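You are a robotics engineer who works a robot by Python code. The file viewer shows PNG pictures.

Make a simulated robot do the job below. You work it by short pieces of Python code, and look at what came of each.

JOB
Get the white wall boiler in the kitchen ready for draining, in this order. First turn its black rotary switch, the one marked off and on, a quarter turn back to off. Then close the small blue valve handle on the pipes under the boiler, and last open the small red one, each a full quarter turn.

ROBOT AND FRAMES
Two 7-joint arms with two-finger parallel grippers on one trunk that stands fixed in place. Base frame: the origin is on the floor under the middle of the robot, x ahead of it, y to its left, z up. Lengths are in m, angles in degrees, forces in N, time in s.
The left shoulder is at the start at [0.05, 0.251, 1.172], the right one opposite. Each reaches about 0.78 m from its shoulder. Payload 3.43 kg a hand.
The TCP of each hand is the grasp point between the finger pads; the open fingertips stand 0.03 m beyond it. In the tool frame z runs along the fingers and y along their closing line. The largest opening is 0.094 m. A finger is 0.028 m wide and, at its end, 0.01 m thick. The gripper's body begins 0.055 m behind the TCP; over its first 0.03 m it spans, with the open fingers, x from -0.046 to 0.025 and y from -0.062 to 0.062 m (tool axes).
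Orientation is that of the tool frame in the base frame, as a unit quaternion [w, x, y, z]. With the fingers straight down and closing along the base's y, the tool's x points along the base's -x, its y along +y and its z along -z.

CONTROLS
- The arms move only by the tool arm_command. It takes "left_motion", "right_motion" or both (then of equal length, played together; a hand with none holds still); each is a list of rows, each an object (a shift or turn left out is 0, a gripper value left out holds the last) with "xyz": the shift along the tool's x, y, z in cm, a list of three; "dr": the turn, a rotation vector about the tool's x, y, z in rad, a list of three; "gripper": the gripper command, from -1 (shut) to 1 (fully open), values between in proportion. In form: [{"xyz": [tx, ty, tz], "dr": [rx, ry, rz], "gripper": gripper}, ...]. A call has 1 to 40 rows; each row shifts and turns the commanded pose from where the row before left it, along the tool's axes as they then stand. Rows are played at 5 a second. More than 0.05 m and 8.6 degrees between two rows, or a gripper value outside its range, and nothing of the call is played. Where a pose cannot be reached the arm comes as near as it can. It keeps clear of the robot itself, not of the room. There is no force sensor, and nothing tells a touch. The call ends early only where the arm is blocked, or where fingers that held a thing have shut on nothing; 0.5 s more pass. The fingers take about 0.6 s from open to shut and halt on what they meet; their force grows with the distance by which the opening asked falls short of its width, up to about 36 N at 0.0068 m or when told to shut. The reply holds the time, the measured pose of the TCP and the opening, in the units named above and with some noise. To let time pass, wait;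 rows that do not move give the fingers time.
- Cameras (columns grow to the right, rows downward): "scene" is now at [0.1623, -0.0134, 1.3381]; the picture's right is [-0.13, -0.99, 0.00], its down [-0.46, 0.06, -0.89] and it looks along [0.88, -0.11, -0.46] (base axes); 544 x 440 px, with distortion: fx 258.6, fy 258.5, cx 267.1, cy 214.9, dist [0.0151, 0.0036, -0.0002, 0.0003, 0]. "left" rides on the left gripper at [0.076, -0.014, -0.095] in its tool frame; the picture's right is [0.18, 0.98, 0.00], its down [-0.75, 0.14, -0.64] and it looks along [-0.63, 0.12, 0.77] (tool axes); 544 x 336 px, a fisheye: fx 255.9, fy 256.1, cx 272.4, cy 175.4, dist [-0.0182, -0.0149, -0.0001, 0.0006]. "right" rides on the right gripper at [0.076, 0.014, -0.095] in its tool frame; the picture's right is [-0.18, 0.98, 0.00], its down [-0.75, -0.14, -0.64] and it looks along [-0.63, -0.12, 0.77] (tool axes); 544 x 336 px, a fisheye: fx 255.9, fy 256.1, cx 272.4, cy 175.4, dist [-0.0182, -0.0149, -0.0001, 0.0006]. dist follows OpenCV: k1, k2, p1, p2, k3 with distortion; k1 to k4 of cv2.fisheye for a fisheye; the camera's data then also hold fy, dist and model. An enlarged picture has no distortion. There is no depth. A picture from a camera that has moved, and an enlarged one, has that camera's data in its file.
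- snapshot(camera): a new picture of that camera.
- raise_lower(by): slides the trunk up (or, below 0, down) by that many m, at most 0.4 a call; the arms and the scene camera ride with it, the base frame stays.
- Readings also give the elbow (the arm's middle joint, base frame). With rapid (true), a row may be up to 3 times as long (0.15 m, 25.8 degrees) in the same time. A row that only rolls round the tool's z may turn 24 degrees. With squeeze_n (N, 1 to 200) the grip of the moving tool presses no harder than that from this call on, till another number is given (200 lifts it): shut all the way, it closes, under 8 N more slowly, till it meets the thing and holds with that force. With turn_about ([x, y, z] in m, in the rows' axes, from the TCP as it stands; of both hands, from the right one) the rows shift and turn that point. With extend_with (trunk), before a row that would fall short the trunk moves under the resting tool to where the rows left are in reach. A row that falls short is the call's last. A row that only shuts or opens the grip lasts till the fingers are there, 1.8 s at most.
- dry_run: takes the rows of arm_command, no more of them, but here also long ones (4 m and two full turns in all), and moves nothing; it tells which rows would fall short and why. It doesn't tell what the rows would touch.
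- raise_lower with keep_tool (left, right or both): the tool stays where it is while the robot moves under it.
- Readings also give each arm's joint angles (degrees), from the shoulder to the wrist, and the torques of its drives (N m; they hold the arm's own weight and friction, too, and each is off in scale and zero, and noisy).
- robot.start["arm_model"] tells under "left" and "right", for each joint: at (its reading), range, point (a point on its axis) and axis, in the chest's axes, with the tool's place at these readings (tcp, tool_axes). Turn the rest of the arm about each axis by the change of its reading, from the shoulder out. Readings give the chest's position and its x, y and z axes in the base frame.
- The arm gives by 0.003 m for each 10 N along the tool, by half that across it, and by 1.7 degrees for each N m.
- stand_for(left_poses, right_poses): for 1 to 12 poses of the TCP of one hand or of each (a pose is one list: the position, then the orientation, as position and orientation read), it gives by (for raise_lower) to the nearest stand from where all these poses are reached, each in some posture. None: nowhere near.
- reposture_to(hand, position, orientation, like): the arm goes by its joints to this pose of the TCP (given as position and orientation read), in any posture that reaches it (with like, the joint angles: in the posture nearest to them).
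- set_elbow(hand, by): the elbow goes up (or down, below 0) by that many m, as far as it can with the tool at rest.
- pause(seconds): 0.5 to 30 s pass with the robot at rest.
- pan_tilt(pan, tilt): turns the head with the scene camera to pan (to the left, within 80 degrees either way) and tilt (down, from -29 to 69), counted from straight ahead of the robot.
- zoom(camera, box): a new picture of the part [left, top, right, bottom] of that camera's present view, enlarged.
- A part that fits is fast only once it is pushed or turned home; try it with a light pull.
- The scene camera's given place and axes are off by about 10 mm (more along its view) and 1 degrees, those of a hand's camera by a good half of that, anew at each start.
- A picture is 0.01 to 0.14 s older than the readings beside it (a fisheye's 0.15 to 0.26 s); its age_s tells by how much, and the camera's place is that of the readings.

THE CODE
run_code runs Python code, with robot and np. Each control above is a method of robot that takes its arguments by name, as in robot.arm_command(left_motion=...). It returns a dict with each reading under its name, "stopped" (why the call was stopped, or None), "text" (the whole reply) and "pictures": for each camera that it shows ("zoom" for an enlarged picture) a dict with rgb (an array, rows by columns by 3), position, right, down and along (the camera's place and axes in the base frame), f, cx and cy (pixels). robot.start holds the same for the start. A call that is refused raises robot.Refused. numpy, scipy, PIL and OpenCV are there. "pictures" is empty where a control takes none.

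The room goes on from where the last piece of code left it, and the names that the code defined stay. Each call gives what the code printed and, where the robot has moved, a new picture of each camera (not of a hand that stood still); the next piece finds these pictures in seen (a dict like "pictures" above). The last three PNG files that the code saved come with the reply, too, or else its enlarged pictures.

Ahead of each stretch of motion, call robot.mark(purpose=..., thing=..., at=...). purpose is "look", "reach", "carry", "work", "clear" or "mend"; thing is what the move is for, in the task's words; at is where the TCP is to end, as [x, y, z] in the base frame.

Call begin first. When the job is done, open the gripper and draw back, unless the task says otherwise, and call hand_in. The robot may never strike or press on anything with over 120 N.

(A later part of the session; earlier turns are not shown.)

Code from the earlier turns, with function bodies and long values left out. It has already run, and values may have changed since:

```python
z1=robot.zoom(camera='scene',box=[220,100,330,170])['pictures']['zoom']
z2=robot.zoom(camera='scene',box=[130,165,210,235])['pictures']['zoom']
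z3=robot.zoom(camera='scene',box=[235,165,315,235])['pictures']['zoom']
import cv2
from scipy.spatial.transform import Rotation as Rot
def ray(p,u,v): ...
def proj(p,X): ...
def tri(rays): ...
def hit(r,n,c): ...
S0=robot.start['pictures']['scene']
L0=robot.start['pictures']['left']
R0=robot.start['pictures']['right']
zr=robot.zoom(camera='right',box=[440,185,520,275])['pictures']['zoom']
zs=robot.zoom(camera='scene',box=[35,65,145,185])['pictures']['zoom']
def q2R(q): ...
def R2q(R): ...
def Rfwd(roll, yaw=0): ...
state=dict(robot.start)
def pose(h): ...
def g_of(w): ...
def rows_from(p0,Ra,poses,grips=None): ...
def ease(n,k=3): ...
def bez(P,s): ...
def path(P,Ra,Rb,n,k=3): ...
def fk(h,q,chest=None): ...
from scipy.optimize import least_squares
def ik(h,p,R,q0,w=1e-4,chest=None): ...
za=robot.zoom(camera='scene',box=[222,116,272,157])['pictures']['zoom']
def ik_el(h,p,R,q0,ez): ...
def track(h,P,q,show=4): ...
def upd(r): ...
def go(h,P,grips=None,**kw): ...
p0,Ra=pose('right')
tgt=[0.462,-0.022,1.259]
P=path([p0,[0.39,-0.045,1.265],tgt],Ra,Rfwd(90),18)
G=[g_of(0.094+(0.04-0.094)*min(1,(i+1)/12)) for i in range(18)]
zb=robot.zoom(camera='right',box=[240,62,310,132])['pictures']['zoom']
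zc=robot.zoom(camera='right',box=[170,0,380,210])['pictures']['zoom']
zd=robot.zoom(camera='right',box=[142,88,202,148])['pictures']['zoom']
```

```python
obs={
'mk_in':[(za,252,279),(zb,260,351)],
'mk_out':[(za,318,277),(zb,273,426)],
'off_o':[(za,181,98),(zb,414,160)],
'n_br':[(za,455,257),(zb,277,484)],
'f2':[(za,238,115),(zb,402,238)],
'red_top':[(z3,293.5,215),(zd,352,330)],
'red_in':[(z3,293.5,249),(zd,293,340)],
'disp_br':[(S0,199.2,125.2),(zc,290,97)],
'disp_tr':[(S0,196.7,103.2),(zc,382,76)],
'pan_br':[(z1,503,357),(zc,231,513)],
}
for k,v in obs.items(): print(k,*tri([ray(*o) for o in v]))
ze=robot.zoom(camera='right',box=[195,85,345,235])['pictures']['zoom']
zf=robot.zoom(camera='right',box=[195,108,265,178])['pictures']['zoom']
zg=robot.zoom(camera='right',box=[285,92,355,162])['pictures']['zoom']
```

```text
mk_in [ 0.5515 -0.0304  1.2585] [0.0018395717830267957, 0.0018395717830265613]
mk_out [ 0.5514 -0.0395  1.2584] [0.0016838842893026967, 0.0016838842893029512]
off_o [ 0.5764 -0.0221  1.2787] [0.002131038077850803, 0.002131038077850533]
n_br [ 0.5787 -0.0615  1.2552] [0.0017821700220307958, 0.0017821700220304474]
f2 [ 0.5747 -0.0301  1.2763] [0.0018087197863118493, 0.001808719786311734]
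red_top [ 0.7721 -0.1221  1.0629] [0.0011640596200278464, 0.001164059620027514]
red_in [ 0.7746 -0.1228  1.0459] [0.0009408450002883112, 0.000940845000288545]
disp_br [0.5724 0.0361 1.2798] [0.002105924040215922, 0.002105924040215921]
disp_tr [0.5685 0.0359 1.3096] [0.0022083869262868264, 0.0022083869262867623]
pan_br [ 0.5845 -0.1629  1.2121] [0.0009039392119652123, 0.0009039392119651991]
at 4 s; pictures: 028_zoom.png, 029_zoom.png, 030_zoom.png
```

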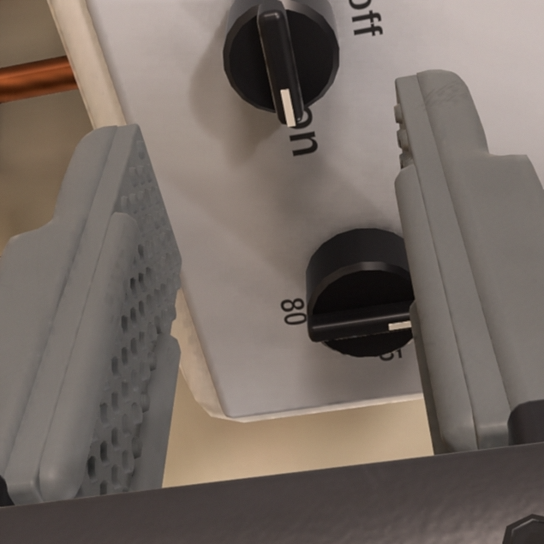

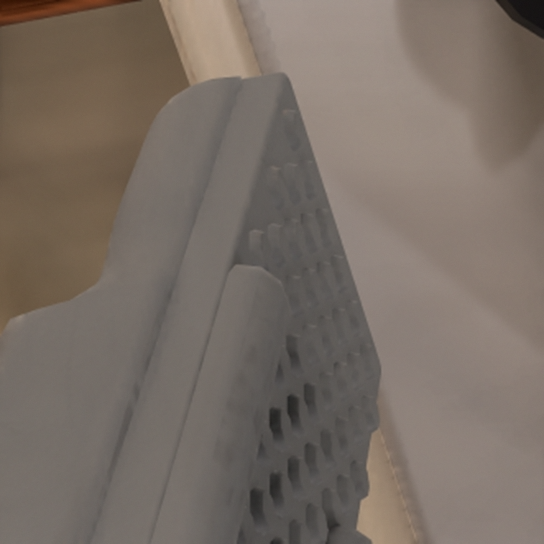

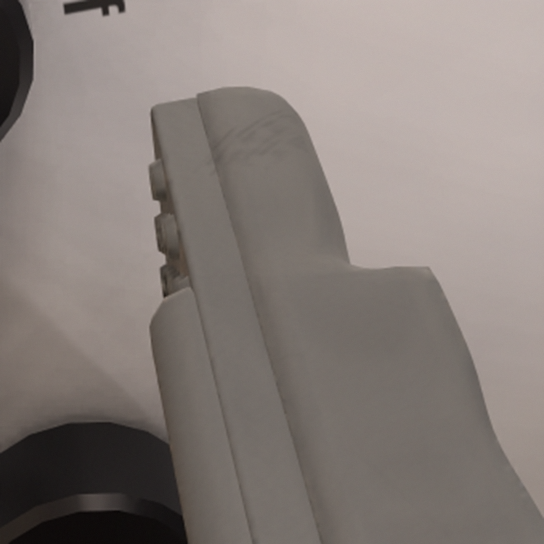

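```python
pR1,RR1=pose('right')
def totool(r,p,R): return R.inv().apply(r[0]-p),R.inv().apply(r[1])
for nm,o in (('L near',(zf,286,74)),('L far',(zf,381,368)),('R near',(zg,152,106))):
    print(nm,hit(totool(ray(*o),pR1,RR1),[0,0,1],0.03))
print(RR1.inv().apply(zb['position']-pR1))
zh=robot.zoom(camera='scene',box=[195,105,295,185])['pictures']['zoom']
zi=robot.zoom(camera='scene',box=[140,90,215,160])['pictures']['zoom']
zj=robot.zoom(camera='left',box=[0,0,336,336])['pictures']['zoom']
```

```text
L near [ 0.0176 -0.0206  0.03  ]
L far [-0.0093 -0.0206  0.03  ]
R near [0.0175 0.0206 0.03  ]
[ 0.0747  0.0135 -0.096 ]
at 4 s; pictures: 031_zoom.png, 032_zoom.png, 033_zoom.png
```

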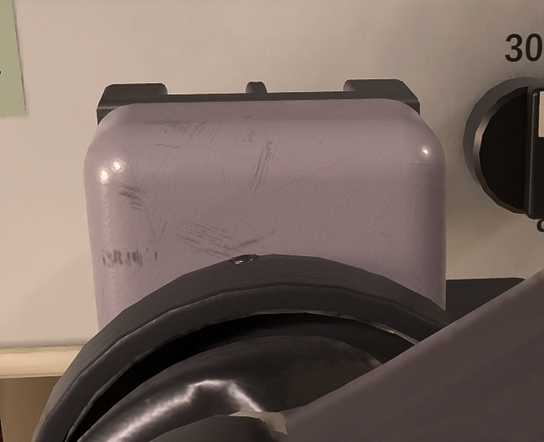

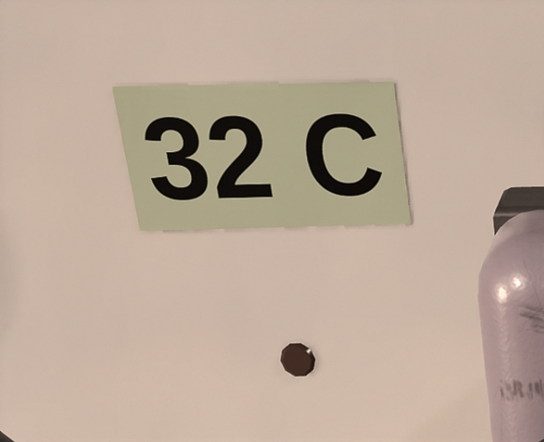

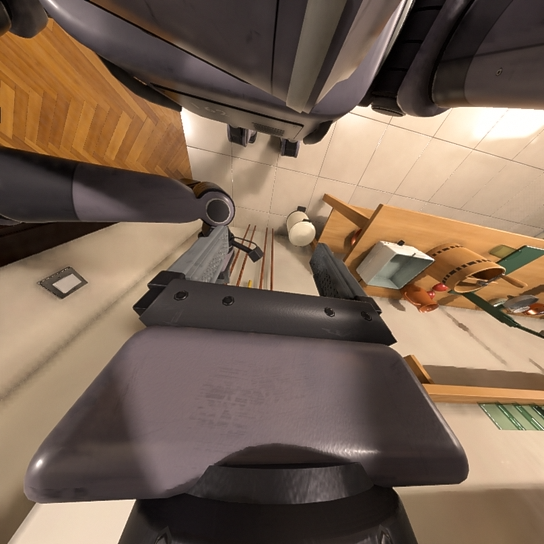

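```python
def camR(p): 
    M=np.stack([p['right'],p['down'],p['along']],1);U,_,Vt=np.linalg.svd(M);return U@Vt
OB=[]  # (cam, origin, M, dir in camera, point, sigma)
def add(cam,p,u,v,name,sig=0.0015):
    o,d=ray(p,u,v);M=camR(p);OB.append((cam,o,M,M.T@d,name,sig))
FIX={}
for k,v in obs.items():
    if k.startswith('disp'): add('r',*v[1],k);continue
    add('s',*v[0],k,0.001);add('r',*v[1],k)
add('s',zi,411,224,'disp_br',0.001);add('s',zi,396,82,'disp_tr',0.001)
add('s',zs,128,56,'pan_tl');add('r',zr,342,303,'pan_tl',0.002)
add('s',zs,243,394,'pan_bl');add('r',zr,140,119,'pan_bl',0.003)
add('s',zs,316,179,'ndl1');add('r',zr,156,233,'ndl1',0.002)
add('s',zs,318.5,250,'ndl0');add('r',zr,134,193,'ndl0',0.002)
for i,(a,b,c) in enumerate(zip([(274,414),(258,416),(226,420),(210,422.5)],[(577,171),(600,168),(646,162),(669,159)],[(459,170),(481,173),(526,180),(547,183)])):
    add('s',S0,*a,f'foot{i}',0.004);add('r',R0,b[0]/2,b[1]/2,f'foot{i}',0.004);add('l',L0,c[0]/2,c[1]/2,f'foot{i}',0.004)
pc=zb['position']-RR1.apply([0.076,0.014,-0.095])
for nm,o,X in (('fa',(zf,286,74),[0.0135,-0.0206,0.03]),('fb',(zf,381,368),[-0.0135,-0.0206,0.03]),('fc',(zg,152,106),[0.0135,0.0206,0.03])):
    add('r',*o,nm,0.005);FIX[nm]=pc+RR1.apply(X)
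PANEL=['off_o','n_br','f2','disp_br','disp_tr','pan_br','pan_tl','pan_bl']
EXTRA=[]
def bundle(verbose=True):
    names=sorted({o[4] for o in OB}-set(FIX));ci={'s':0,'r':1,'l':2}
    X0=np.array([tri([(o[1],o[2]@o[3]) for o in OB if o[4]==n])[0] for n in names])
    def unpack(x):
        C=x[:18].reshape(3,6);D=dict(zip(names,x[20:].reshape(-1,3)));D.update(FIX);return C,x[18],x[19],D
    def f(x):
        C,px,yaw,D=unpack(x);res=[];Rm=[Rot.from_rotvec(c[3:]).as_matrix() for c in C]
        for cam,o,M,d,n,sig in OB:
            c=C[ci[cam]];v=Rm[ci[cam]].T@(M.T@(D[n]-o)-c[:3]);res+=list((v/np.linalg.norm(v)-d)/sig)
        for i,s in enumerate((1,.55,.55)): res+=list(C[i,:3]/(np.array([.006,.006,.01])*s))+list(C[i,3:]/(np.radians(.7)*s))
        for n in PANEL: res.append((D[n][0]-(px-yaw*D[n][1]))/0.001)
        for i in range(4): res.append(D[f'foot{i}'][2]/0.003)
        res.append((D['foot3'][0]-D['foot0'][0]+yaw*0.28)/0.002)
        res+=list((D['pan_tl']-D['pan_bl'])[:2]/0.001);res.append((D['pan_bl']-D['pan_br'])[2]/0.001)
        res.append((D['red_top'][1]-D['foot0'][1]+yaw*0.045)/0.003)
        res+=list((D['red_top']-D['red_in'])[:2]/0.0005)
        for e in EXTRA: res+=list(np.atleast_1d(e(D,px,yaw)))
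        return np.array(res)
    s=least_squares(f,np.r_[np.zeros(18),0.57,0,X0.ravel()],x_scale=0.01)
    C,px,yaw,D=unpack(s.x);sd=np.sqrt(np.diag(np.linalg.inv(s.jac.T@s.jac)))
    if verbose:
        print('cost',s.cost,'n',len(s.fun),'panel x',px,sd[18],'yaw',np.degrees(yaw),np.degrees(sd[19]));print(C[:,:3],np.degrees(C[:,3:]))
        for i,n in enumerate(names): print(n,D[n],sd[20+3*i:23+3*i])
    return C,px,yaw,D
C,px,yaw,D=bundle()
def cray(cam,p,u,v):
    c=C['srl'.index(cam)];o,d=ray(p,u,v);M=camR(p);return o+M@c[:3],M@Rot.from_rotvec(c[3:]).apply(M.T@d)
print(pc,pR1)
```

```text
cost 10.781746050961296 n 166 panel x 0.5678990608405656 0.0020088717868349177 yaw 0.9798976978428168 0.5436826329319928
[[ 0.006  -0.0011  0.0001]
 [ 0.0012  0.0048  0.0016]
 [-0.0012  0.001   0.0006]] [[ 0.0094 -0.83   -0.0847]
 [-0.0104 -0.1764 -0.4182]
 [-0.4025 -0.4416 -0.1997]]
disp_br [0.5673 0.0333 1.2801] [0.0022 0.001  0.0006]
disp_tr [0.5678 0.033  1.3101] [0.0021 0.0011 0.0009]
f2 [ 0.5674 -0.0313  1.2769] [0.0022 0.0011 0.0006]
foot0 [ 0.7846 -0.1117 -0.0004] [0.0054 0.0035 0.0029]
foot1 [ 0.7832 -0.0418 -0.    ] [0.0062 0.0049 0.003 ]
foot2 [ 0.7836  0.0997 -0.    ] [0.0063 0.005  0.003 ]
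foot3 [0.7802 0.1686 0.0005] [0.0061 0.0051 0.0029]
mk_in [ 0.542  -0.0309  1.2601] [0.0023 0.0012 0.0006]
mk_out [ 0.542  -0.0398  1.2599] [0.0023 0.0013 0.0006]
n_br [ 0.5686 -0.061   1.2567] [0.0023 0.0014 0.0006]
ndl0 [0.5576 0.1635 1.2738] [0.0034 0.0029 0.0012]
ndl1 [0.5584 0.1576 1.2986] [0.0032 0.0027 0.0012]
off_o [ 0.5681 -0.0232  1.2794] [0.0022 0.0011 0.0006]
pan_bl [0.5644 0.2107 1.2168] [0.0026 0.003  0.0011]
pan_br [ 0.5715 -0.1572  1.2159] [0.0025 0.0025 0.0009]
pan_tl [0.5644 0.2104 1.3386] [0.0026 0.003  0.0013]
red_in [ 0.7337 -0.1118  1.0661] [0.0072 0.0029 0.0043]
red_top [ 0.7337 -0.1118  1.0807] [0.0072 0.0028 0.004 ]
[ 0.4613 -0.0233  1.2606] [ 0.4623 -0.022   1.2611]
at 4 s; pictures: none, as the robot has not moved
```

```python
for uv in [(126,280),(321,277),(223,262),(223,296)]: print('bar s',hit(cray('s',za,*uv),[1,0,0],0.543))
for x in (0.552,0.554,0.556,0.558):
    a=np.array([hit(cray('r',zb,*uv),[1,0,0],x) for uv in [(133,275),(140,330),(165,368),(205,392),(330,372),(360,335),(372,283),(362,230),(335,190),(295,170),(180,190),(147,228)]])
    b=np.array([hit(cray('s',za,*uv),[1,0,0],x) for uv in [(160,190),(220,168),(280,190),(310,228),(310,318),(280,350),(225,365),(170,352),(138,318)]])
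    out=[]
    for P_ in (a,b):
        s=least_squares(lambda c:np.hypot(P_[:,1]-c[0],P_[:,2]-c[1])-c[2],[-.026,1.26,.013]);out.append(s.x)
    print(x,out)
for uv in [(205,205),(255,197),(228,190),(250,418),(296,410)]: print('bar r',hit(cray('r',zb,*uv),[1,0,0],0.543))
print('bar root',hit(cray('r',zb,228,168),[0,1,0],-0.0127))
for i in range(4):
    r=robot.snapshot(camera='right');print({k:r[k] for k in r if k in('right_position','right_orientation')},r['pictures']['right']['position'])
```

```text
bar s [ 0.543  -0.0143  1.2601]
bar s [ 0.543  -0.0402  1.2597]
bar s [ 0.543  -0.0273  1.262 ]
bar s [ 0.543  -0.027   1.2576]
0.552 [array([-0.028 ,  1.2599,  0.0133]), array([-0.0273,  1.2592,  0.0133])]
0.554 [array([-0.0288,  1.2597,  0.0135]), array([-0.0274,  1.2588,  0.0133])]
0.556 [array([-0.0296,  1.2596,  0.0136]), array([-0.0274,  1.2584,  0.0134])]
0.558 [array([-0.0304,  1.2594,  0.0138]), array([-0.0275,  1.258 ,  0.0135])]
bar r [ 0.543  -0.015   1.2575]
bar r [ 0.543  -0.0151  1.2626]
bar r [ 0.543  -0.0139  1.26  ]
bar r [ 0.543  -0.0388  1.2575]
bar r [ 0.543  -0.0388  1.2627]
bar root [ 0.5458 -0.0127  1.2603]
{} [0.3665 0.053  1.2745]
{} [0.3665 0.053  1.2745]
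{} [0.3665 0.053  1.2745]
{} [0.3665 0.053  1.2745]
at 4 s; pictures: none, as the robot has not moved
```

```python
offR=pR1-pc
sw=np.array([0.5185,-0.027,1.260])
p0,Ra=pose('right')
tgt=sw+offR
P=path([p0,[0.49,tgt[1],tgt[2]],tgt],Ra,Rfwd(90,0.4),6,2)
robot.mark(purpose='reach',thing='black rotary switch',at=[float(x) for x in tgt])
r=go('right',P,[g_of(w) for w in (0.036,0.032,0.028,0.024,0.024,0.024)])
zk=robot.zoom(camera='right',box=[225,75,335,185])['pictures']['zoom']
```

```text
clock: 5.8
left_position: [0.2662, 0.0836, 1.4108]
left_orientation: [0.001, -0.001, 1.0, -0.001]
left_gripper_width: 0.0939
left_joint angles: [168.6, 10.7, -117.1, 68.0, -16.6, 115.1, -124.7]
left_joint torques: [5.19, 2.56, 1.43, -4.45, 0.03, 0.0, 0.01]
left_elbow: [0.1159, 0.2892, 1.4604]
right_position: [0.5172, -0.0262, 1.2601]
right_orientation: [0.498, 0.495, 0.504, 0.504]
right_gripper_width: 0.0244
right_joint angles: [137.7, 8.8, -119.6, 110.6, -143.3, 78.3, 29.0]
right_joint torques: [7.96, 2.01, 3.13, -3.35, -1.26, 0.56, -0.06]
right_elbow: [0.2562, -0.2803, 1.3831]
right joints allow a turn about the tool's z of: [170.0, -110.0]
trunk travel left (down, up): [-0.387, 0.045]
chest position: [-0.0012, -0.0005, 1.1725]
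chest axes: [[1.0, 0.0, 0.0008], [0.0, 1.0, 0.0], [-0.0008, 0.0, 1.0]]
head pan, tilt: [-7.4, 27.6]
at 6 s; pictures: scene, right, 039_zoom.png
```

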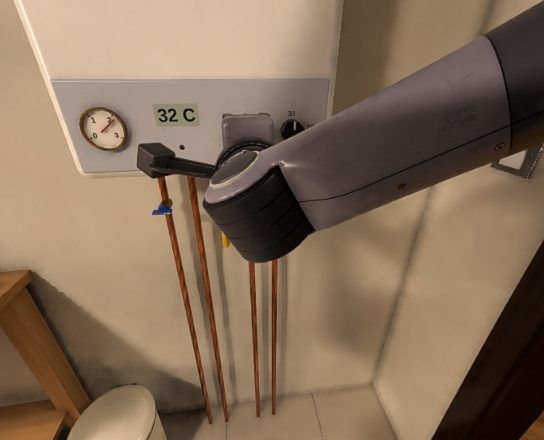

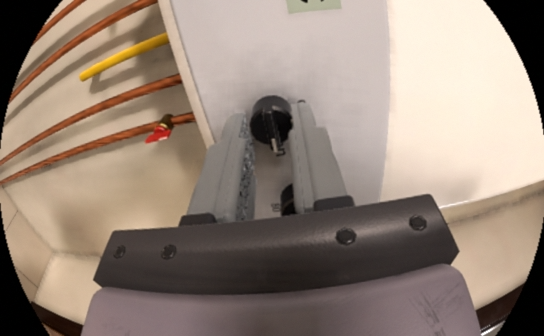

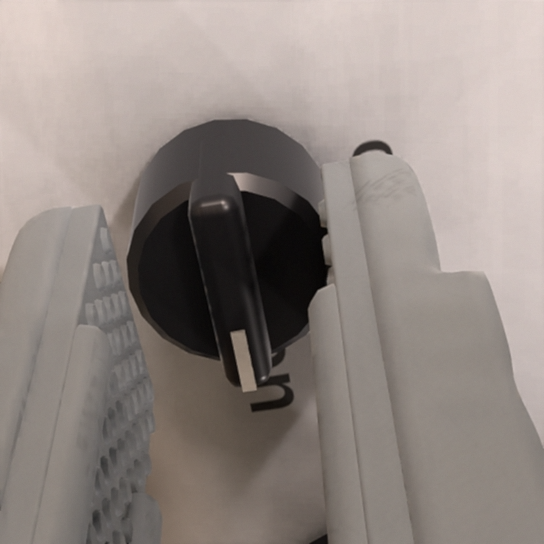

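```python
pR2,RR2=pose('right');pc2=zk['position']-RR2.apply([0.076,0.014,-0.095]);print(pc2,pR2,seen['scene']['position'],seen['scene']['along'])
R2=seen['right']
print(tri([cray('r',zb,260,351),cray('r',zk,237,331)]),tri([cray('r',zb,273,426),cray('r',zk,250,391)]),tri([cray('r',zb,277,484),cray('r',zk,252,411)]))
add('r',zk,237,331,'mk_in',0.003);add('r',zk,250,391,'mk_out',0.003);add('r',zk,252,411,'n_br',0.003)
C,px,yaw,D=bundle(False);print(px,np.degrees(yaw),D['mk_in'],D['mk_out'])
for nm,uv in (('in',(237,331)),('out',(250,391)),('left end',(212,196))):
    X=hit(cray('r',zk,*uv),[1,0,0],D['mk_in'][0]);print(nm,X,RR2.inv().apply(X-pc2))
for x in (0.550,0.552,0.554):
    a=np.array([hit(cray('r',zk,*uv),[1,0,0],x) for uv in [(127,262),(130,290),(145,318),(168,341),(197,354),(290,343),(312,318),(265,178),(295,193),(160,196),(137,226)]])
    s=least_squares(lambda c:np.hypot(a[:,1]-c[0],a[:,2]-c[1])-c[2],[-.026,1.26,.013]);print(x,s.x)
for uv in [(101,206),(322,166)]: print(hit(totool(cray('r',zk,*uv),pc2,RR2),[0,0,1],0.03))
a=cv2.cvtColor(S0['rgb'],cv2.COLOR_RGB2GRAY)[260:440,0:160].astype(np.float32);b=cv2.cvtColor(seen['scene']['rgb'],cv2.COLOR_RGB2GRAY)[260:440,0:160].astype(np.float32)
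print(cv2.phaseCorrelate(a,b))
a=cv2.cvtColor(S0['rgb'],cv2.COLOR_RGB2GRAY)[70:135,135:215].astype(np.float32);b=cv2.cvtColor(seen['scene']['rgb'],cv2.COLOR_RGB2GRAY)[70:135,135:215].astype(np.float32)
print(cv2.phaseCorrelate(a,b))
```

```text
[ 0.5169 -0.0249  1.2608] [ 0.5172 -0.0262  1.2601] [ 0.1615 -0.0134  1.3384] [ 0.8795 -0.1134 -0.4622]
(array([ 0.5646, -0.041 ,  1.2583]), [2.532644086702528e-05, 2.532644086694569e-05]) (array([ 0.5617, -0.0496,  1.2585]), [0.0001802142848589496, 0.00018021428485906125]) (array([ 0.5902, -0.0726,  1.255 ]), [0.00012357480832924617, 0.00012357480832918974])
0.572693474706162 1.1739143976946311 [ 0.5471 -0.0322  1.26  ] [ 0.5468 -0.0413  1.2599]
in [ 0.5471 -0.0312  1.2602] [-0.0067 -0.0008  0.0302]
out [ 0.5471 -0.0407  1.2603] [-0.0163 -0.0007  0.03  ]
left end [ 0.5471 -0.0122  1.2605] [ 0.0123 -0.0004  0.0305]
0.55 [-0.0239  1.2605  0.0133]
0.552 [-0.0249  1.2602  0.0135]
0.554 [-0.026   1.26    0.0137]
[ 0.0135 -0.0139  0.03  ]
[0.0139 0.0132 0.03  ]
((0.07160774081079069, 0.03813069844946426), 0.9796527436044481)
((0.3185341976915197, 0.2977990895457765), 0.9562226686212751)
at 6 s; pictures: none, as the robot has not moved
```

```python
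del OB[-3:]
C,px,yaw,D=bundle(False)
robot.mark(purpose='reach',thing='black rotary switch',at=[0.519,-0.026,1.260])
r=upd(robot.arm_command(right_motion=[{'xyz':[0.03,-0.03,0.12],'gripper':-1},{'gripper':-1}],squeeze_n=22));print(r['text'])
zl=robot.zoom(camera='right',box=[225,75,335,185])['pictures']['zoom']
```

```text
clock: 6.7
left_position: [0.2658, 0.0834, 1.4109]
left_orientation: [0.001, -0.001, 1.0, -0.001]
left_gripper_width: 0.0939
left_joint angles: [168.6, 10.7, -117.1, 67.9, -16.6, 115.1, -124.7]
left_joint torques: [5.16, 2.5, 1.5, -4.46, 0.02, -0.04, 0.0]
left_elbow: [0.1159, 0.2892, 1.4604]
right_position: [0.517, -0.0257, 1.2603]
right_orientation: [0.499, 0.497, 0.502, 0.502]
right_gripper_width: 0.0057
right_joint angles: [137.6, 8.5, -119.6, 110.4, -143.1, 78.6, 29.0]
right_joint torques: [7.01, 2.17, 2.22, -3.03, -1.04, 0.44, -0.01]
right_elbow: [0.2564, -0.2821, 1.3857]
right joints allow a turn about the tool's z of: [170.0, -110.0]
trunk travel left (down, up): [-0.387, 0.045]
chest position: [-0.0015, -0.0006, 1.1726]
chest axes: [[1.0, 0.0, 0.0011], [0.0, 1.0, 0.0001], [-0.0011, -0.0001, 1.0]]
head pan, tilt: [-7.4, 27.6]
at 7 s; pictures: scene, right, 042_zoom.png
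```

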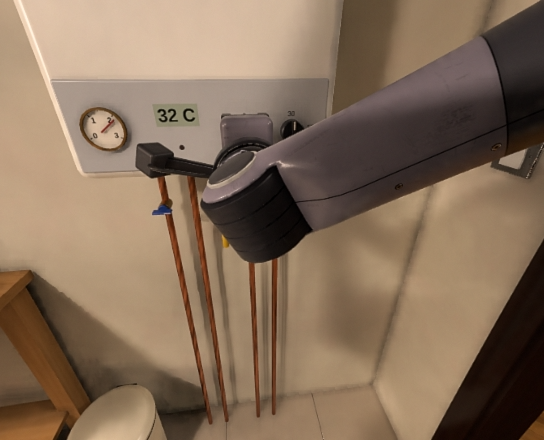

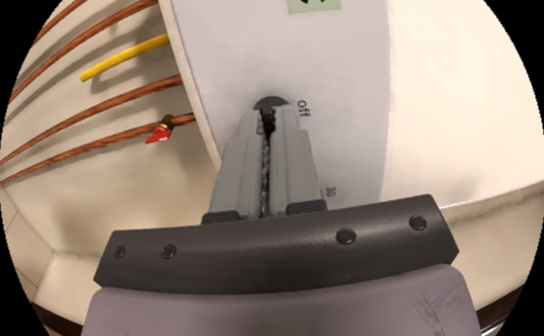

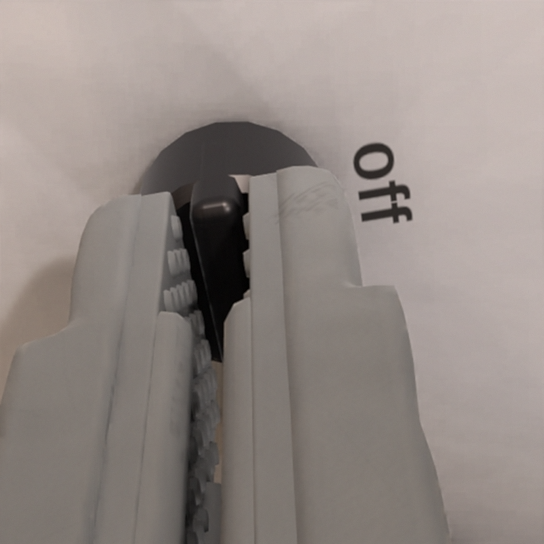

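```python
def roll_rows(deg,n,k=2):
    s=np.diff(np.r_[0,ease(n,k)]);return [{'dr':[0,0,float(np.radians(deg)*x)]} for x in s]
rows=roll_rows(-91,9)
print(robot.dry_run(right_motion=rows)['text'])
robot.mark(purpose='work',thing='black rotary switch',at=[0.518,-0.026,1.260])
r=upd(robot.arm_command(right_motion=rows));print(r['text'])
zm=robot.zoom(camera='right',box=[215,65,345,195])['pictures']['zoom']
```

```text
every row is in reach
clock: 8.9
left_position: [0.2647, 0.0852, 1.4103]
left_orientation: [0.001, -0.001, 1.0, -0.001]
left_gripper_width: 0.0939
left_joint angles: [168.6, 10.7, -117.1, 67.8, -16.6, 115.2, -124.8]
left_joint torques: [5.03, 2.06, 1.39, -4.75, 0.01, 0.02, -0.02]
left_elbow: [0.1169, 0.2893, 1.4617]
right_position: [0.5162, -0.0245, 1.2612]
right_orientation: [0.707, -0.002, 0.707, 0.001]
right_gripper_width: 0.0057
right_joint angles: [148.0, 1.4, -129.4, 110.0, -136.8, 70.0, -51.3]
right_joint torques: [6.59, 2.47, 0.41, -3.41, -1.11, 0.53, -0.6]
right_elbow: [0.2187, -0.2428, 1.4176]
right joints allow a turn about the tool's z of: [260.0, -70.0]
trunk travel left (down, up): [-0.387, 0.045]
chest position: [-0.0017, -0.0007, 1.1711]
chest axes: [[1.0, 0.0, 0.0015], [0.0, 1.0, 0.0], [-0.0015, 0.0, 1.0]]
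head pan, tilt: [-7.4, 27.6]
at 9 s; pictures: scene, right, 046_zoom.png
```

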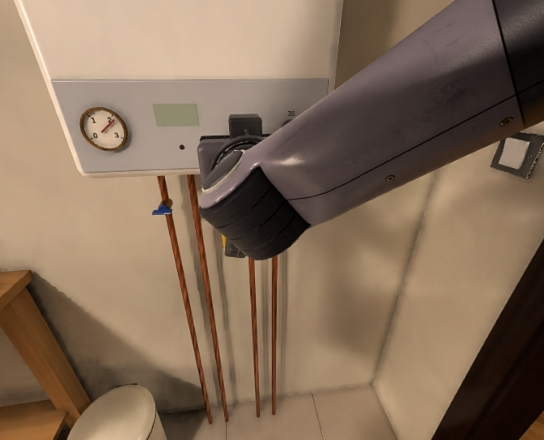

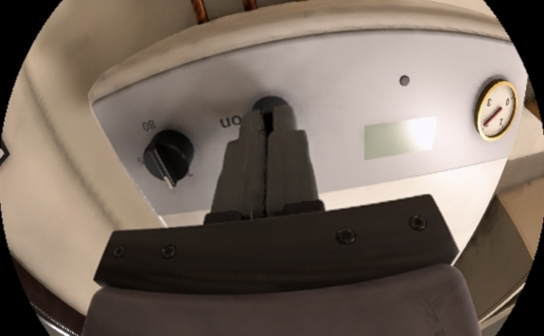

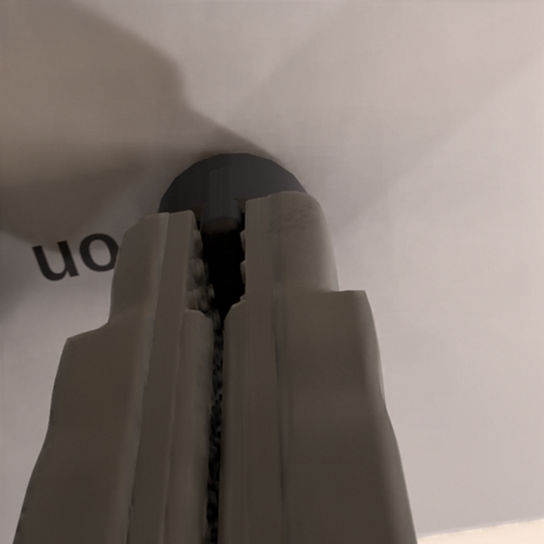

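```python
R3=seen['right']
p0,Ra=pose('right')
tgt=[0.468,-0.108,1.27]
P=[(p0,Ra)]+path([p0,[0.465,p0[1],p0[2]],[0.468,-0.04,1.263],tgt],Ra,Rfwd(0,0.4),9,2)
G=[g_of(0.036)]*len(P)
print(robot.dry_run(right_motion=rows_from(p0,Ra,P,G))['text'])
robot.mark(purpose='clear',thing='black rotary switch',at=tgt)
r=go('right',P,G)
zn=robot.zoom(camera='scene',box=[222,116,272,157])['pictures']['zoom']
```

```text
every row is in reach
clock: 11.7
left_position: [0.2662, 0.084, 1.4119]
left_orientation: [0.0, -0.001, 1.0, -0.001]
left_gripper_width: 0.0939
left_joint angles: [168.6, 10.7, -117.1, 67.8, -16.6, 115.2, -124.8]
left_joint torques: [5.0, 2.02, 1.35, -4.63, 0.02, -0.01, -0.01]
left_elbow: [0.1169, 0.2893, 1.4617]
right_position: [0.4734, -0.1099, 1.2702]
right_orientation: [0.706, -0.011, 0.708, -0.004]
right_gripper_width: 0.036
right_joint angles: [148.8, 23.6, -125.4, 128.6, -143.8, 76.6, -60.0]
right_joint torques: [6.86, -0.18, 3.45, -2.62, -1.26, 0.62, 0.01]
right_elbow: [0.206, -0.3558, 1.4072]
right joints allow a turn about the tool's z of: [270.0, -130.0]
trunk travel left (down, up): [-0.387, 0.045]
chest position: [-0.0004, -0.0005, 1.1713]
chest axes: [[1.0, 0.0, 0.0002], [0.0, 1.0, -0.0001], [-0.0002, 0.0001, 1.0]]
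head pan, tilt: [-7.4, 27.6]
at 12 s; pictures: scene, right, 050_zoom.png
```

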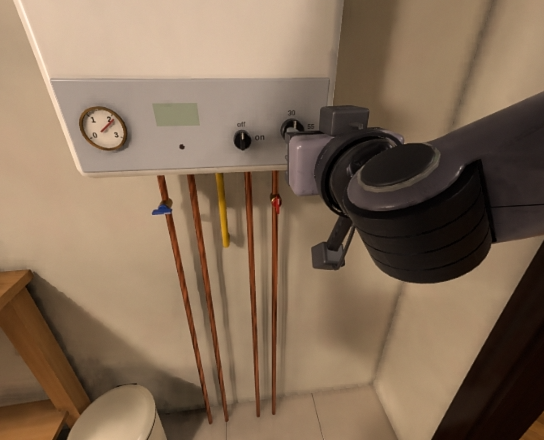

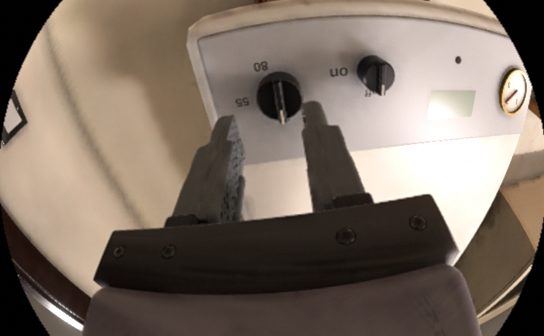

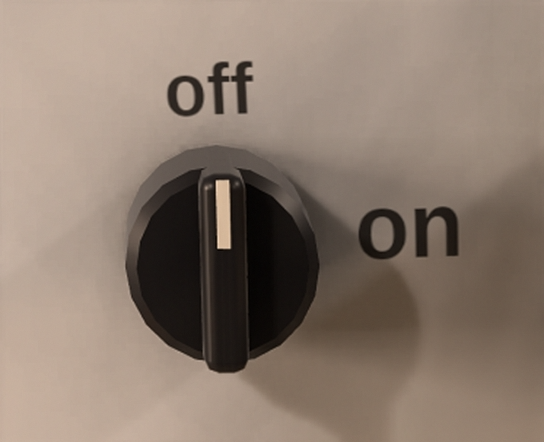

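```python
R4=seen['right'];pR4,RR4=pose('right')
zo=robot.zoom(camera='right',box=[322,40,412,115])['pictures']['zoom']
robot.mark(purpose='reach',thing='blue valve handle',at=[0.266,0.084,1.19])
r=upd(robot.raise_lower(by=-0.22));print(r['text'])
S5=robot.snapshot(camera='scene')['pictures']['scene']
ub,vb=proj(S5,[0.74,0.165,1.06])[0];print(ub,vb,proj(S5,[0.74,-0.112,1.06]))
zp=robot.zoom(camera='scene',box=[int(ub-35),int(vb-28),int(ub+35),int(vb+28)])['pictures']['zoom']
```

```text
clock: 14.9
left_position: [0.2667, 0.0838, 1.1913]
left_orientation: [0.0, -0.001, 1.0, -0.001]
left_gripper_width: 0.0939
left_joint angles: [168.5, 10.7, -116.9, 67.8, -16.7, 115.2, -124.6]
left_joint torques: [5.23, 3.04, 1.52, -4.26, 0.02, -0.1, 0.04]
left_elbow: [0.1173, 0.2889, 1.2399]
right_position: [0.4746, -0.1093, 1.0502]
right_orientation: [0.706, -0.013, 0.708, -0.001]
right_gripper_width: 0.036
right_joint angles: [148.7, 23.9, -125.4, 128.7, -144.2, 76.2, -60.0]
right_joint torques: [6.41, -0.05, 3.46, -2.43, -1.31, 0.66, -0.01]
right_elbow: [0.2041, -0.3557, 1.184]
trunk travel left (down, up): [-0.167, 0.265]
chest position: [0.0, 0.0, 0.9517]
chest axes: [[1.0, 0.0, -0.0001], [0.0, 1.0, 0.0001], [0.0001, -0.0001, 1.0]]
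head pan, tilt: [-7.4, 27.6]
140.23128833862742 112.35861686570709 [[278.3911 110.8176]]
at 15 s; pictures: scene, right, left, 052_zoom.png, 055_zoom.png
```

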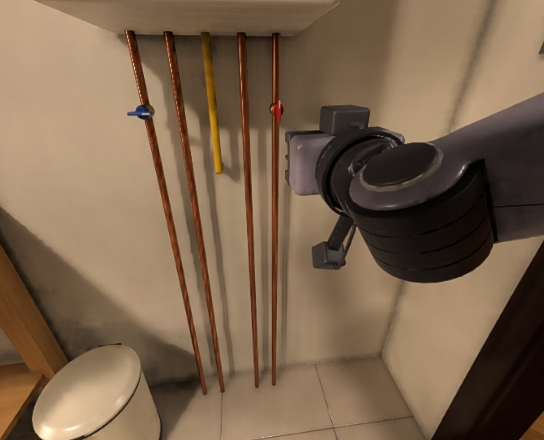

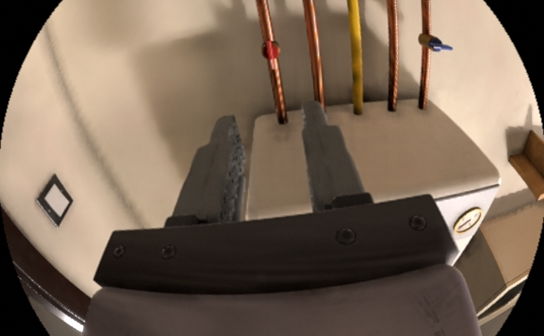

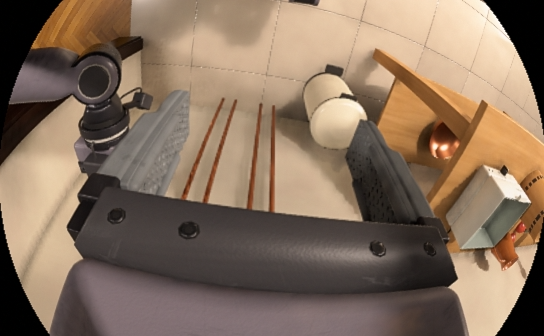

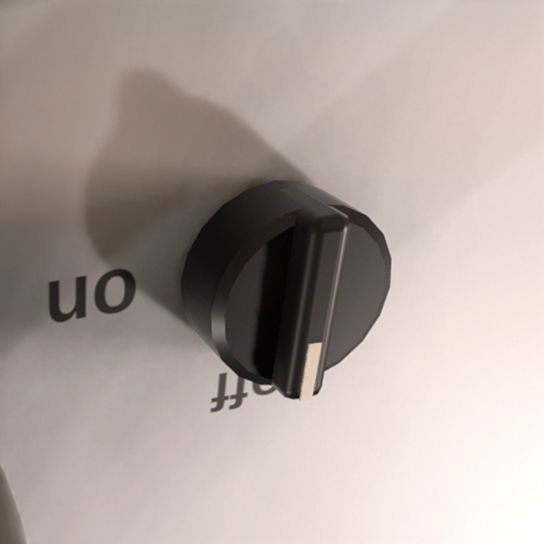

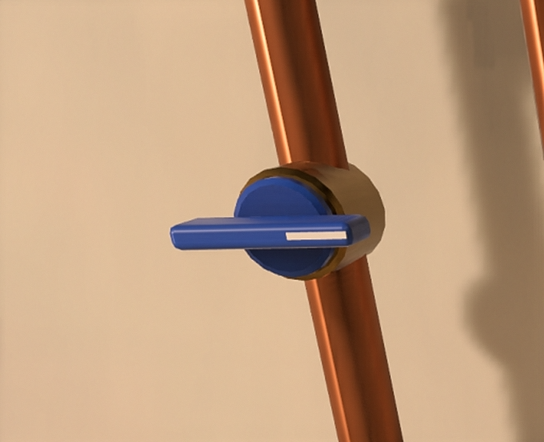

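```python
R5=seen['right'];L5=seen['left']
zq=robot.zoom(camera='scene',box=[248,86,308,134])['pictures']['zoom']
zr2=robot.zoom(camera='right',box=[246,27,296,77])['pictures']['zoom']
zt=robot.zoom(camera='right',box=[410,18,460,68])['pictures']['zoom']
```

```text
at 15 s; pictures: 057_zoom.png, 058_zoom.png, 059_zoom.png
```

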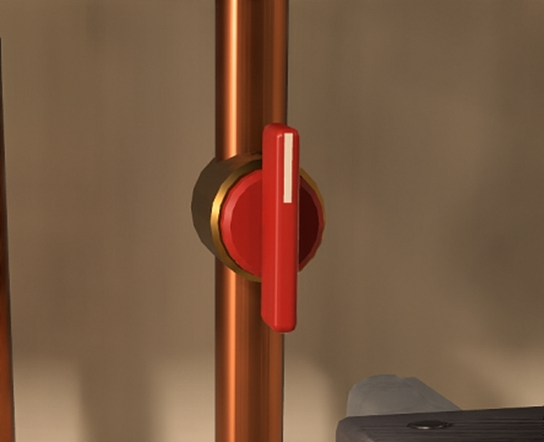

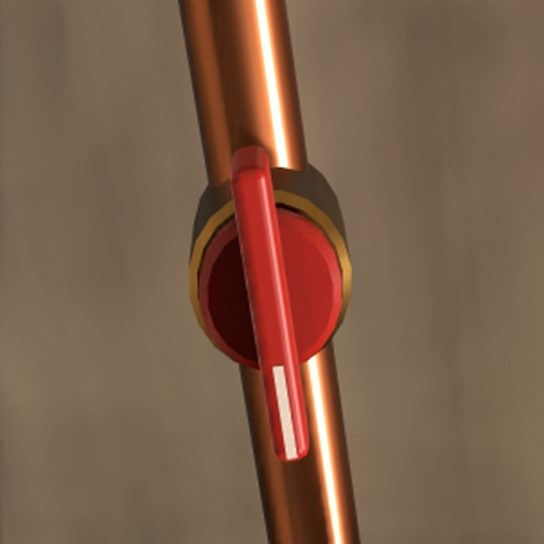

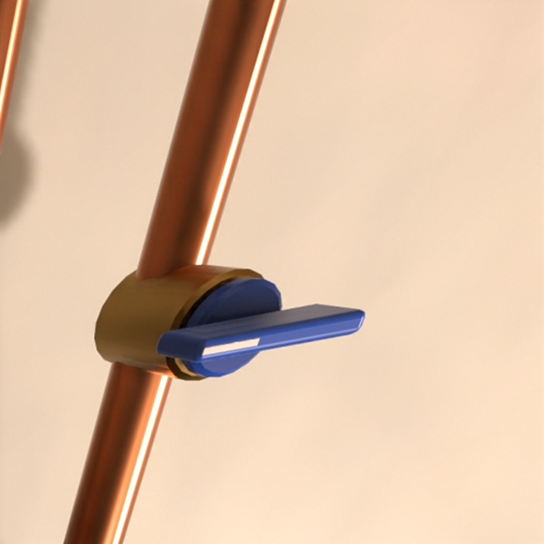

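```python
add('s',zq,288.5,133,'red_top',.002);add('s',zq,288,203,'red_in',.002);add('s',zq,285,331,'red_end',.002)
add('r',zr2,292,458,'red_top',.003);add('r',zr2,278,366,'red_in',.003);add('r',zr2,251,172,'red_end',.003)
add('s',z3,292,310,'red_end',.002);add('r',zd,185,358,'red_end',.003)
for cam,p,a,b,c in (('s',z2,(272,305),(233,307),(156,311)),('s',zp,(346,235.5),(287,236),(173,238)),('r',zt,(203,352),(259,341.5),(364,321))):
    for n,uv in zip(('bl_top','bl_in','bl_end'),(a,b,c)): add(cam,p,*uv,n,.002 if cam=='s' else .003)
add('r',zo,51,283,'n_br',.004)
add('r',zo,315,343,'sw_in',.004);add('r',zo,306,400,'sw_out',.004);add('s',zn,224,249,'sw_in',.002);add('s',zn,223,180,'sw_out',.002)
C,px,yaw,D=bundle()
red=(D['red_top']+D['red_end'])/2;blue=(D['bl_top']+D['bl_end'])/2;print(red,blue)
print('blue wing root',hit(cray('r',zt,314,305),[0,1,0],D['bl_end'][1]),hit(cray('r',zt,158,345),[0,1,0],D['bl_top'][1]))
print('red wing root',hit(cray('r',zd,207,311),[0,0,1],D['red_end'][2]))
print('red hub',hit(cray('s',zq,272.5,222),[1,0,0],red[0]+0.014),hit(cray('r',zr2,270,290),[1,0,0],red[0]+0.014))
print('blue hub',hit(cray('s',zp,285,227),[1,0,0],blue[0]+0.014))
```

```text
cost 18.703894497449678 n 232 panel x 0.5685498139929557 0.0010932930084014414 yaw 0.8173343221770148 0.45990004291859005
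[[ 0.0075 -0.0025  0.0011]
 [ 0.0013  0.005   0.0014]
 [-0.0012  0.001   0.0005]] [[-0.1232 -1.0296 -0.1004]
 [ 0.0266 -0.2548 -0.3185]
 [-0.3761 -0.4142 -0.1827]]
bl_end [0.7336 0.1907 1.059 ] [0.0027 0.0017 0.0011]
bl_in [0.7327 0.1628 1.0591] [0.0026 0.0015 0.0011]
bl_top [0.7329 0.1485 1.059 ] [0.0026 0.0015 0.0011]
disp_br [0.5681 0.0331 1.2802] [0.0014 0.0005 0.0004]
disp_tr [0.5684 0.0328 1.3103] [0.0014 0.0005 0.0004]
f2 [ 0.568  -0.0316  1.2769] [0.0013 0.0006 0.0004]
foot0 [ 0.7831 -0.1108 -0.0004] [0.0043 0.0025 0.0029]
foot1 [ 0.7821 -0.0409 -0.0001] [0.0051 0.0041 0.003 ]
foot2 [ 0.7825  0.1006 -0.0001] [0.0052 0.0042 0.003 ]
foot3 [0.7794 0.1695 0.0004] [0.0047 0.0043 0.0029]
mk_in [ 0.5427 -0.0313  1.26  ] [0.0017 0.0007 0.0004]
mk_out [ 0.5427 -0.0401  1.2599] [0.0016 0.0007 0.0004]
n_br [ 0.5694 -0.0615  1.2566] [0.0011 0.0005 0.0004]
ndl0 [0.5583 0.1632 1.274 ] [0.0032 0.0022 0.001 ]
ndl1 [0.559  0.1571 1.2987] [0.0031 0.0021 0.0009]
off_o [ 0.5686 -0.0235  1.2794] [0.0013 0.0006 0.0004]
pan_bl [0.5656 0.2108 1.2167] [0.0021 0.0018 0.0008]
pan_br [ 0.5715 -0.157   1.2158] [0.0015 0.0011 0.0006]
pan_tl [0.5656 0.2104 1.3387] [0.0021 0.0018 0.0008]
red_end [ 0.7345 -0.1104  1.0384] [0.0023 0.0008 0.0009]
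red_in [ 0.7333 -0.1109  1.0661] [0.0015 0.0006 0.0008]
red_top [ 0.7333 -0.1109  1.0806] [0.0015 0.0006 0.0007]
sw_in [ 0.544  -0.0282  1.2637] [0.0018 0.0008 0.0006]
sw_out [ 0.544  -0.0284  1.2725] [0.0018 0.0008 0.0006]
[ 0.7339 -0.1107  1.0595] [0.7332 0.1696 1.059 ]
blue wing root [0.7545 0.1907 1.0567] [0.7537 0.1485 1.0595]
red wing root [ 0.7527 -0.1084  1.0384]
red hub [ 0.7479 -0.1097  1.0609] [ 0.7479 -0.1094  1.0574]
blue hub [0.7472 0.1675 1.0603]
at 15 s; pictures: none, as the robot has not moved
```

```python
p0,Ra=pose('left')
tgt=[0.668,0.1696,1.059]
n=22;ss=ease(n,3);rv=(Ra.inv()*Rfwd(90,0.4)).as_rotvec()
def sm(x):
    x=min(1,x);return 1-(1-x)**1.4
PL=[(bez([p0,[0.42,0.16,1.07],[0.53,0.17,1.059],tgt],s),Ra*Rot.from_rotvec(rv*sm(s/0.97))) for s in ss]
GL=[g_of(0.094+(0.036-0.094)*min(1,(i+1)/14)) for i in range(n)]
rows=rows_from(p0,Ra,PL,GL)
print(max(np.degrees(np.linalg.norm(r['dr'])) for r in rows),max(np.linalg.norm(r['xyz']) for r in rows))
more=[([0.717,0.1696,1.059],Rfwd(90,0.4)),([0.717,0.1696,1.059],Rfwd(-3,0.4))]
print(robot.dry_run(left_motion=rows_from(p0,Ra,PL+more))['text'])
q=np.array(state['left_joint angles'])
for i,(pn,Rn) in enumerate(PL+more):
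    q,e=ik('left',np.array(pn),Rn,q)
    if i%2: print(i,np.array(pn),q.round(0),round(e,4),fk('left',q)[2][3],fk('left',q)[2][5])
```

```text
8.378360779258433 2.8932609989740548
every row is in reach
1 [0.2894 0.0947 1.1739] [ 168.   11. -117.   72.  -25.  112. -132.] 0.0 [0.1211 0.2917 1.2385] [0.2724 0.0794 1.3625]
3 [0.333  0.1138 1.1438] [ 167.   13. -118.   81.  -39.  104. -143.] 0.0 [0.1252 0.3009 1.2359] [0.2806 0.0733 1.3219]
5 [0.3747 0.1294 1.1195] [ 166.   15. -120.   90.  -53.   95. -150.] 0.0 [0.1293 0.31   1.2331] [0.2876 0.0729 1.2786]
7 [0.4148 0.1419 1.1002] [ 165.   16. -123.   98.  -66.   85. -153.] 0.0 [0.135  0.3176 1.2297] [0.2966 0.0785 1.2348]
9 [0.4538 0.1515 1.0855] [ 164.   17. -127.  105.  -81.   76. -154.] 0.0 [0.1434 0.3231 1.2256] [0.3097 0.0894 1.1926]
11 [0.4922 0.1587 1.0747] [ 161.   18. -131.  109.  -97.   67. -153.] 0.0 [0.1559 0.3265 1.2201] [0.3283 0.1045 1.154 ]
13 [0.5303 0.1638 1.0673] [ 157.   18. -136.  110. -113.   61. -151.] 0.0 [0.1739 0.3294 1.2114] [0.3529 0.1218 1.1206]
15 [0.5686 0.1671 1.0626] [ 152.   18. -140.  107. -130.   56. -148.] 0.0 [0.1964 0.3332 1.1982] [0.3832 0.1396 1.0933]
17 [0.6075 0.1689 1.0601] [ 147.   19. -142.  102. -144.   52. -147.] 0.0 [0.2206 0.336  1.1811] [0.4184 0.1557 1.0728]
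19 [0.6475 0.1696 1.0591] [ 140.   18. -143.   94. -154.   46. -146.] 0.0 [0.2446 0.3333 1.1622] [0.4575 0.1673 1.0601]
21 [0.668  0.1696 1.059 ] [ 138.   17. -143.   88. -154.   44. -147.] 0.0 [0.2559 0.3265 1.1539] [0.478  0.1683 1.059 ]
23 [0.717  0.1696 1.059 ] [ 114.   24. -109.   72. -158.   45.  -85.] 0.0001 [0.3076 0.356  1.0592] [0.527  0.1683 1.059 ]
at 15 s; pictures: scene
```

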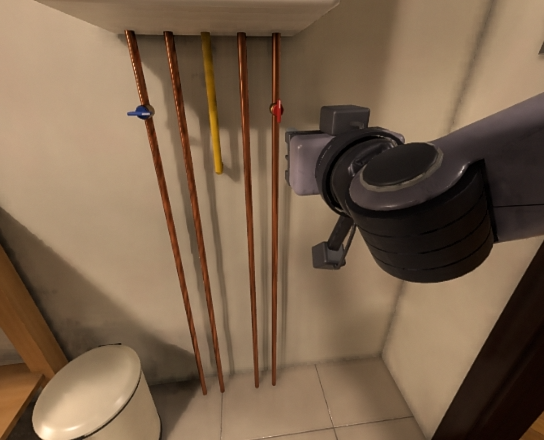

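```python
robot.mark(purpose='reach',thing='blue valve handle',at=tgt)
r=go('left',PL,GL)
pL6,RL6=pose('left')
zu=robot.zoom(camera='left',box=[205,50,345,190])['pictures']['zoom']
```

```text
clock: 19.8
left_position: [0.6675, 0.1708, 1.0578]
left_orientation: [0.499, 0.498, 0.502, 0.501]
left_gripper_width: 0.0362
left_joint angles: [129.9, 24.5, -128.8, 88.2, -155.9, 48.1, -159.9]
left_joint torques: [12.48, 0.06, 4.65, -4.15, -0.74, 0.28, -0.06]
left_elbow: [0.2696, 0.3648, 1.1175]
right_position: [0.4754, -0.1096, 1.0509]
right_orientation: [0.706, -0.013, 0.708, -0.001]
right_gripper_width: 0.036
right_joint angles: [148.7, 23.9, -125.4, 128.7, -144.2, 76.2, -60.0]
right_joint torques: [6.68, -0.13, 3.71, -2.61, -1.19, 0.59, -0.03]
right_elbow: [0.2041, -0.3557, 1.184]
left joints allow a turn about the tool's z of: [30.0, -360.0]
trunk travel left (down, up): [-0.167, 0.265]
chest position: [0.0, 0.0001, 0.9514]
chest axes: [[1.0, 0.0, 0.0], [0.0, 1.0, 0.0001], [0.0, -0.0001, 1.0]]
head pan, tilt: [-7.4, 27.6]
at 20 s; pictures: scene, left, 063_zoom.png
```

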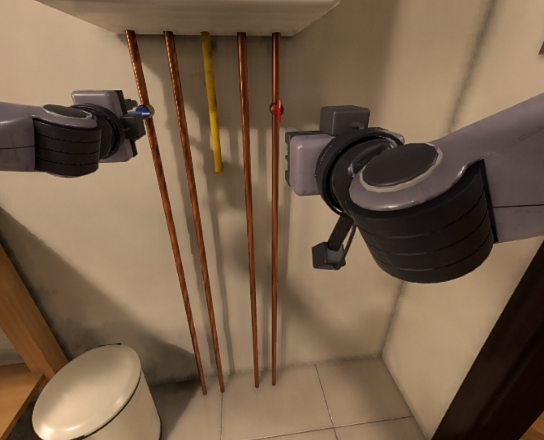

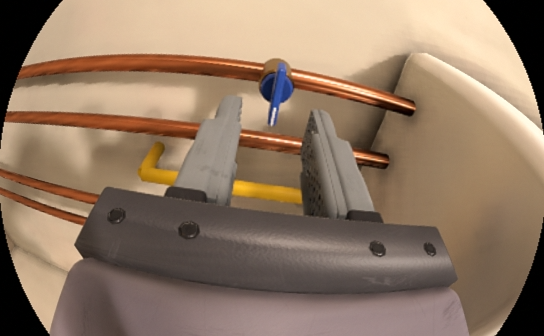

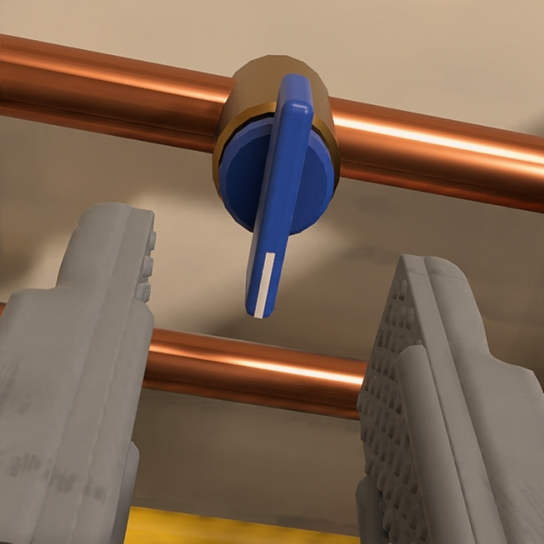

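```python
pcl=zu['position']-RL6.apply([0.076,-0.014,-0.095]);print(pcl,pL6)
for uv in [(153,211),(402,255),(359,400)]: print(hit(totool(ray(zu,*uv),pcl,RL6),[0,0,1],0.03))
for nm,uv,X in (('la',(153,211),[0.0135,-0.019,0.03]),('lb',(402,255),[0.0135,0.019,0.03]),('lc',(359,400),[-0.0135,0.019,0.03])):
    add('l',zu,*uv,nm,0.005);FIX[nm]=pcl+RL6.apply(X)
add('l',zu,258,317,'bl_top',.003);add('l',zu,270,253,'bl_in',.003);add('l',zu,297,103,'bl_end',.004)
C,px,yaw,D=bundle(False)
print(C[2],np.degrees(yaw),D['bl_top'],D['bl_end'])
blue=(D['bl_top']+D['bl_end'])/2;print(blue,RL6.inv().apply(blue-pcl))
for uv in [(258,317),(297,103)]: print(hit(cray('l',zu,*uv),[1,0,0],blue[0]))
print('hub',hit(cray('l',zu,276,181),[0,1,0],blue[1]),'root',hit(cray('l',zu,296,75),[0,1,0],D['bl_end'][1]))
```

```text
[0.6682 0.169  1.0585] [0.6675 0.1708 1.0578]
[ 0.0224 -0.0204  0.03  ]
[0.0225 0.0175 0.03  ]
[-0.0043  0.0178  0.03  ]
[ 0.0006  0.0065  0.0046 -0.0052 -0.0084 -0.0022] 0.6086083114691797 [0.7333 0.149  1.0602] [0.7341 0.1913 1.0597]
[0.7337 0.1702 1.06  ] [0.0008 0.0015 0.0655]
[0.7337 0.1489 1.0605]
[0.7337 0.1915 1.0597]
hub [0.753  0.1702 1.0602] root [0.752  0.1913 1.06  ]
at 20 s; pictures: none, as the robot has not moved
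```

```python
d=np.array([0.0008,0.0015,0.0495])*100
s=np.diff(np.r_[0,ease(5,2)])
rows=[{'xyz':[float(v) for v in d*x],'gripper':g_of(w)} for x,w in zip(s,(0.032,0.028,0.024,0.024,0.024))]+[{'gripper':-1}]
robot.mark(purpose='reach',thing='blue valve handle',at=[0.7177,0.1702,1.06])
r=upd(robot.arm_command(left_motion=rows,squeeze_n=25));print(r['text'])
zv=robot.zoom(camera='left',box=[205,50,345,190])['pictures']['zoom']
print(robot.dry_run(left_motion=roll_rows(-91,10))['text'])
```

```text
clock: 23.1
left_position: [0.7177, 0.1716, 1.0599]
left_orientation: [0.499, 0.498, 0.503, 0.5]
left_gripper_width: 0.0058
left_joint angles: [124.5, 18.9, -128.8, 72.4, -154.2, 39.7, -162.3]
left_joint torques: [17.74, -0.13, 5.35, -5.85, -1.06, 0.58, -0.07]
left_elbow: [0.2923, 0.3325, 1.1002]
right_position: [0.4757, -0.1095, 1.0508]
right_orientation: [0.706, -0.014, 0.708, 0.0]
right_gripper_width: 0.036
right_joint angles: [148.7, 23.9, -125.4, 128.7, -144.2, 76.2, -60.0]
right_joint torques: [6.8, -0.28, 3.74, -2.67, -1.16, 0.58, -0.05]
right_elbow: [0.2041, -0.3557, 1.184]
left joints allow a turn about the tool's z of: [20.0, -360.0]
trunk travel left (down, up): [-0.167, 0.265]
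chest position: [0.0002, 0.0002, 0.9513]
chest axes: [[1.0, 0.0, -0.0004], [0.0, 1.0, -0.0001], [0.0004, 0.0001, 1.0]]
head pan, tilt: [-7.4, 27.6]
every row is in reach
at 23 s; pictures: scene, left, 066_zoom.png
```

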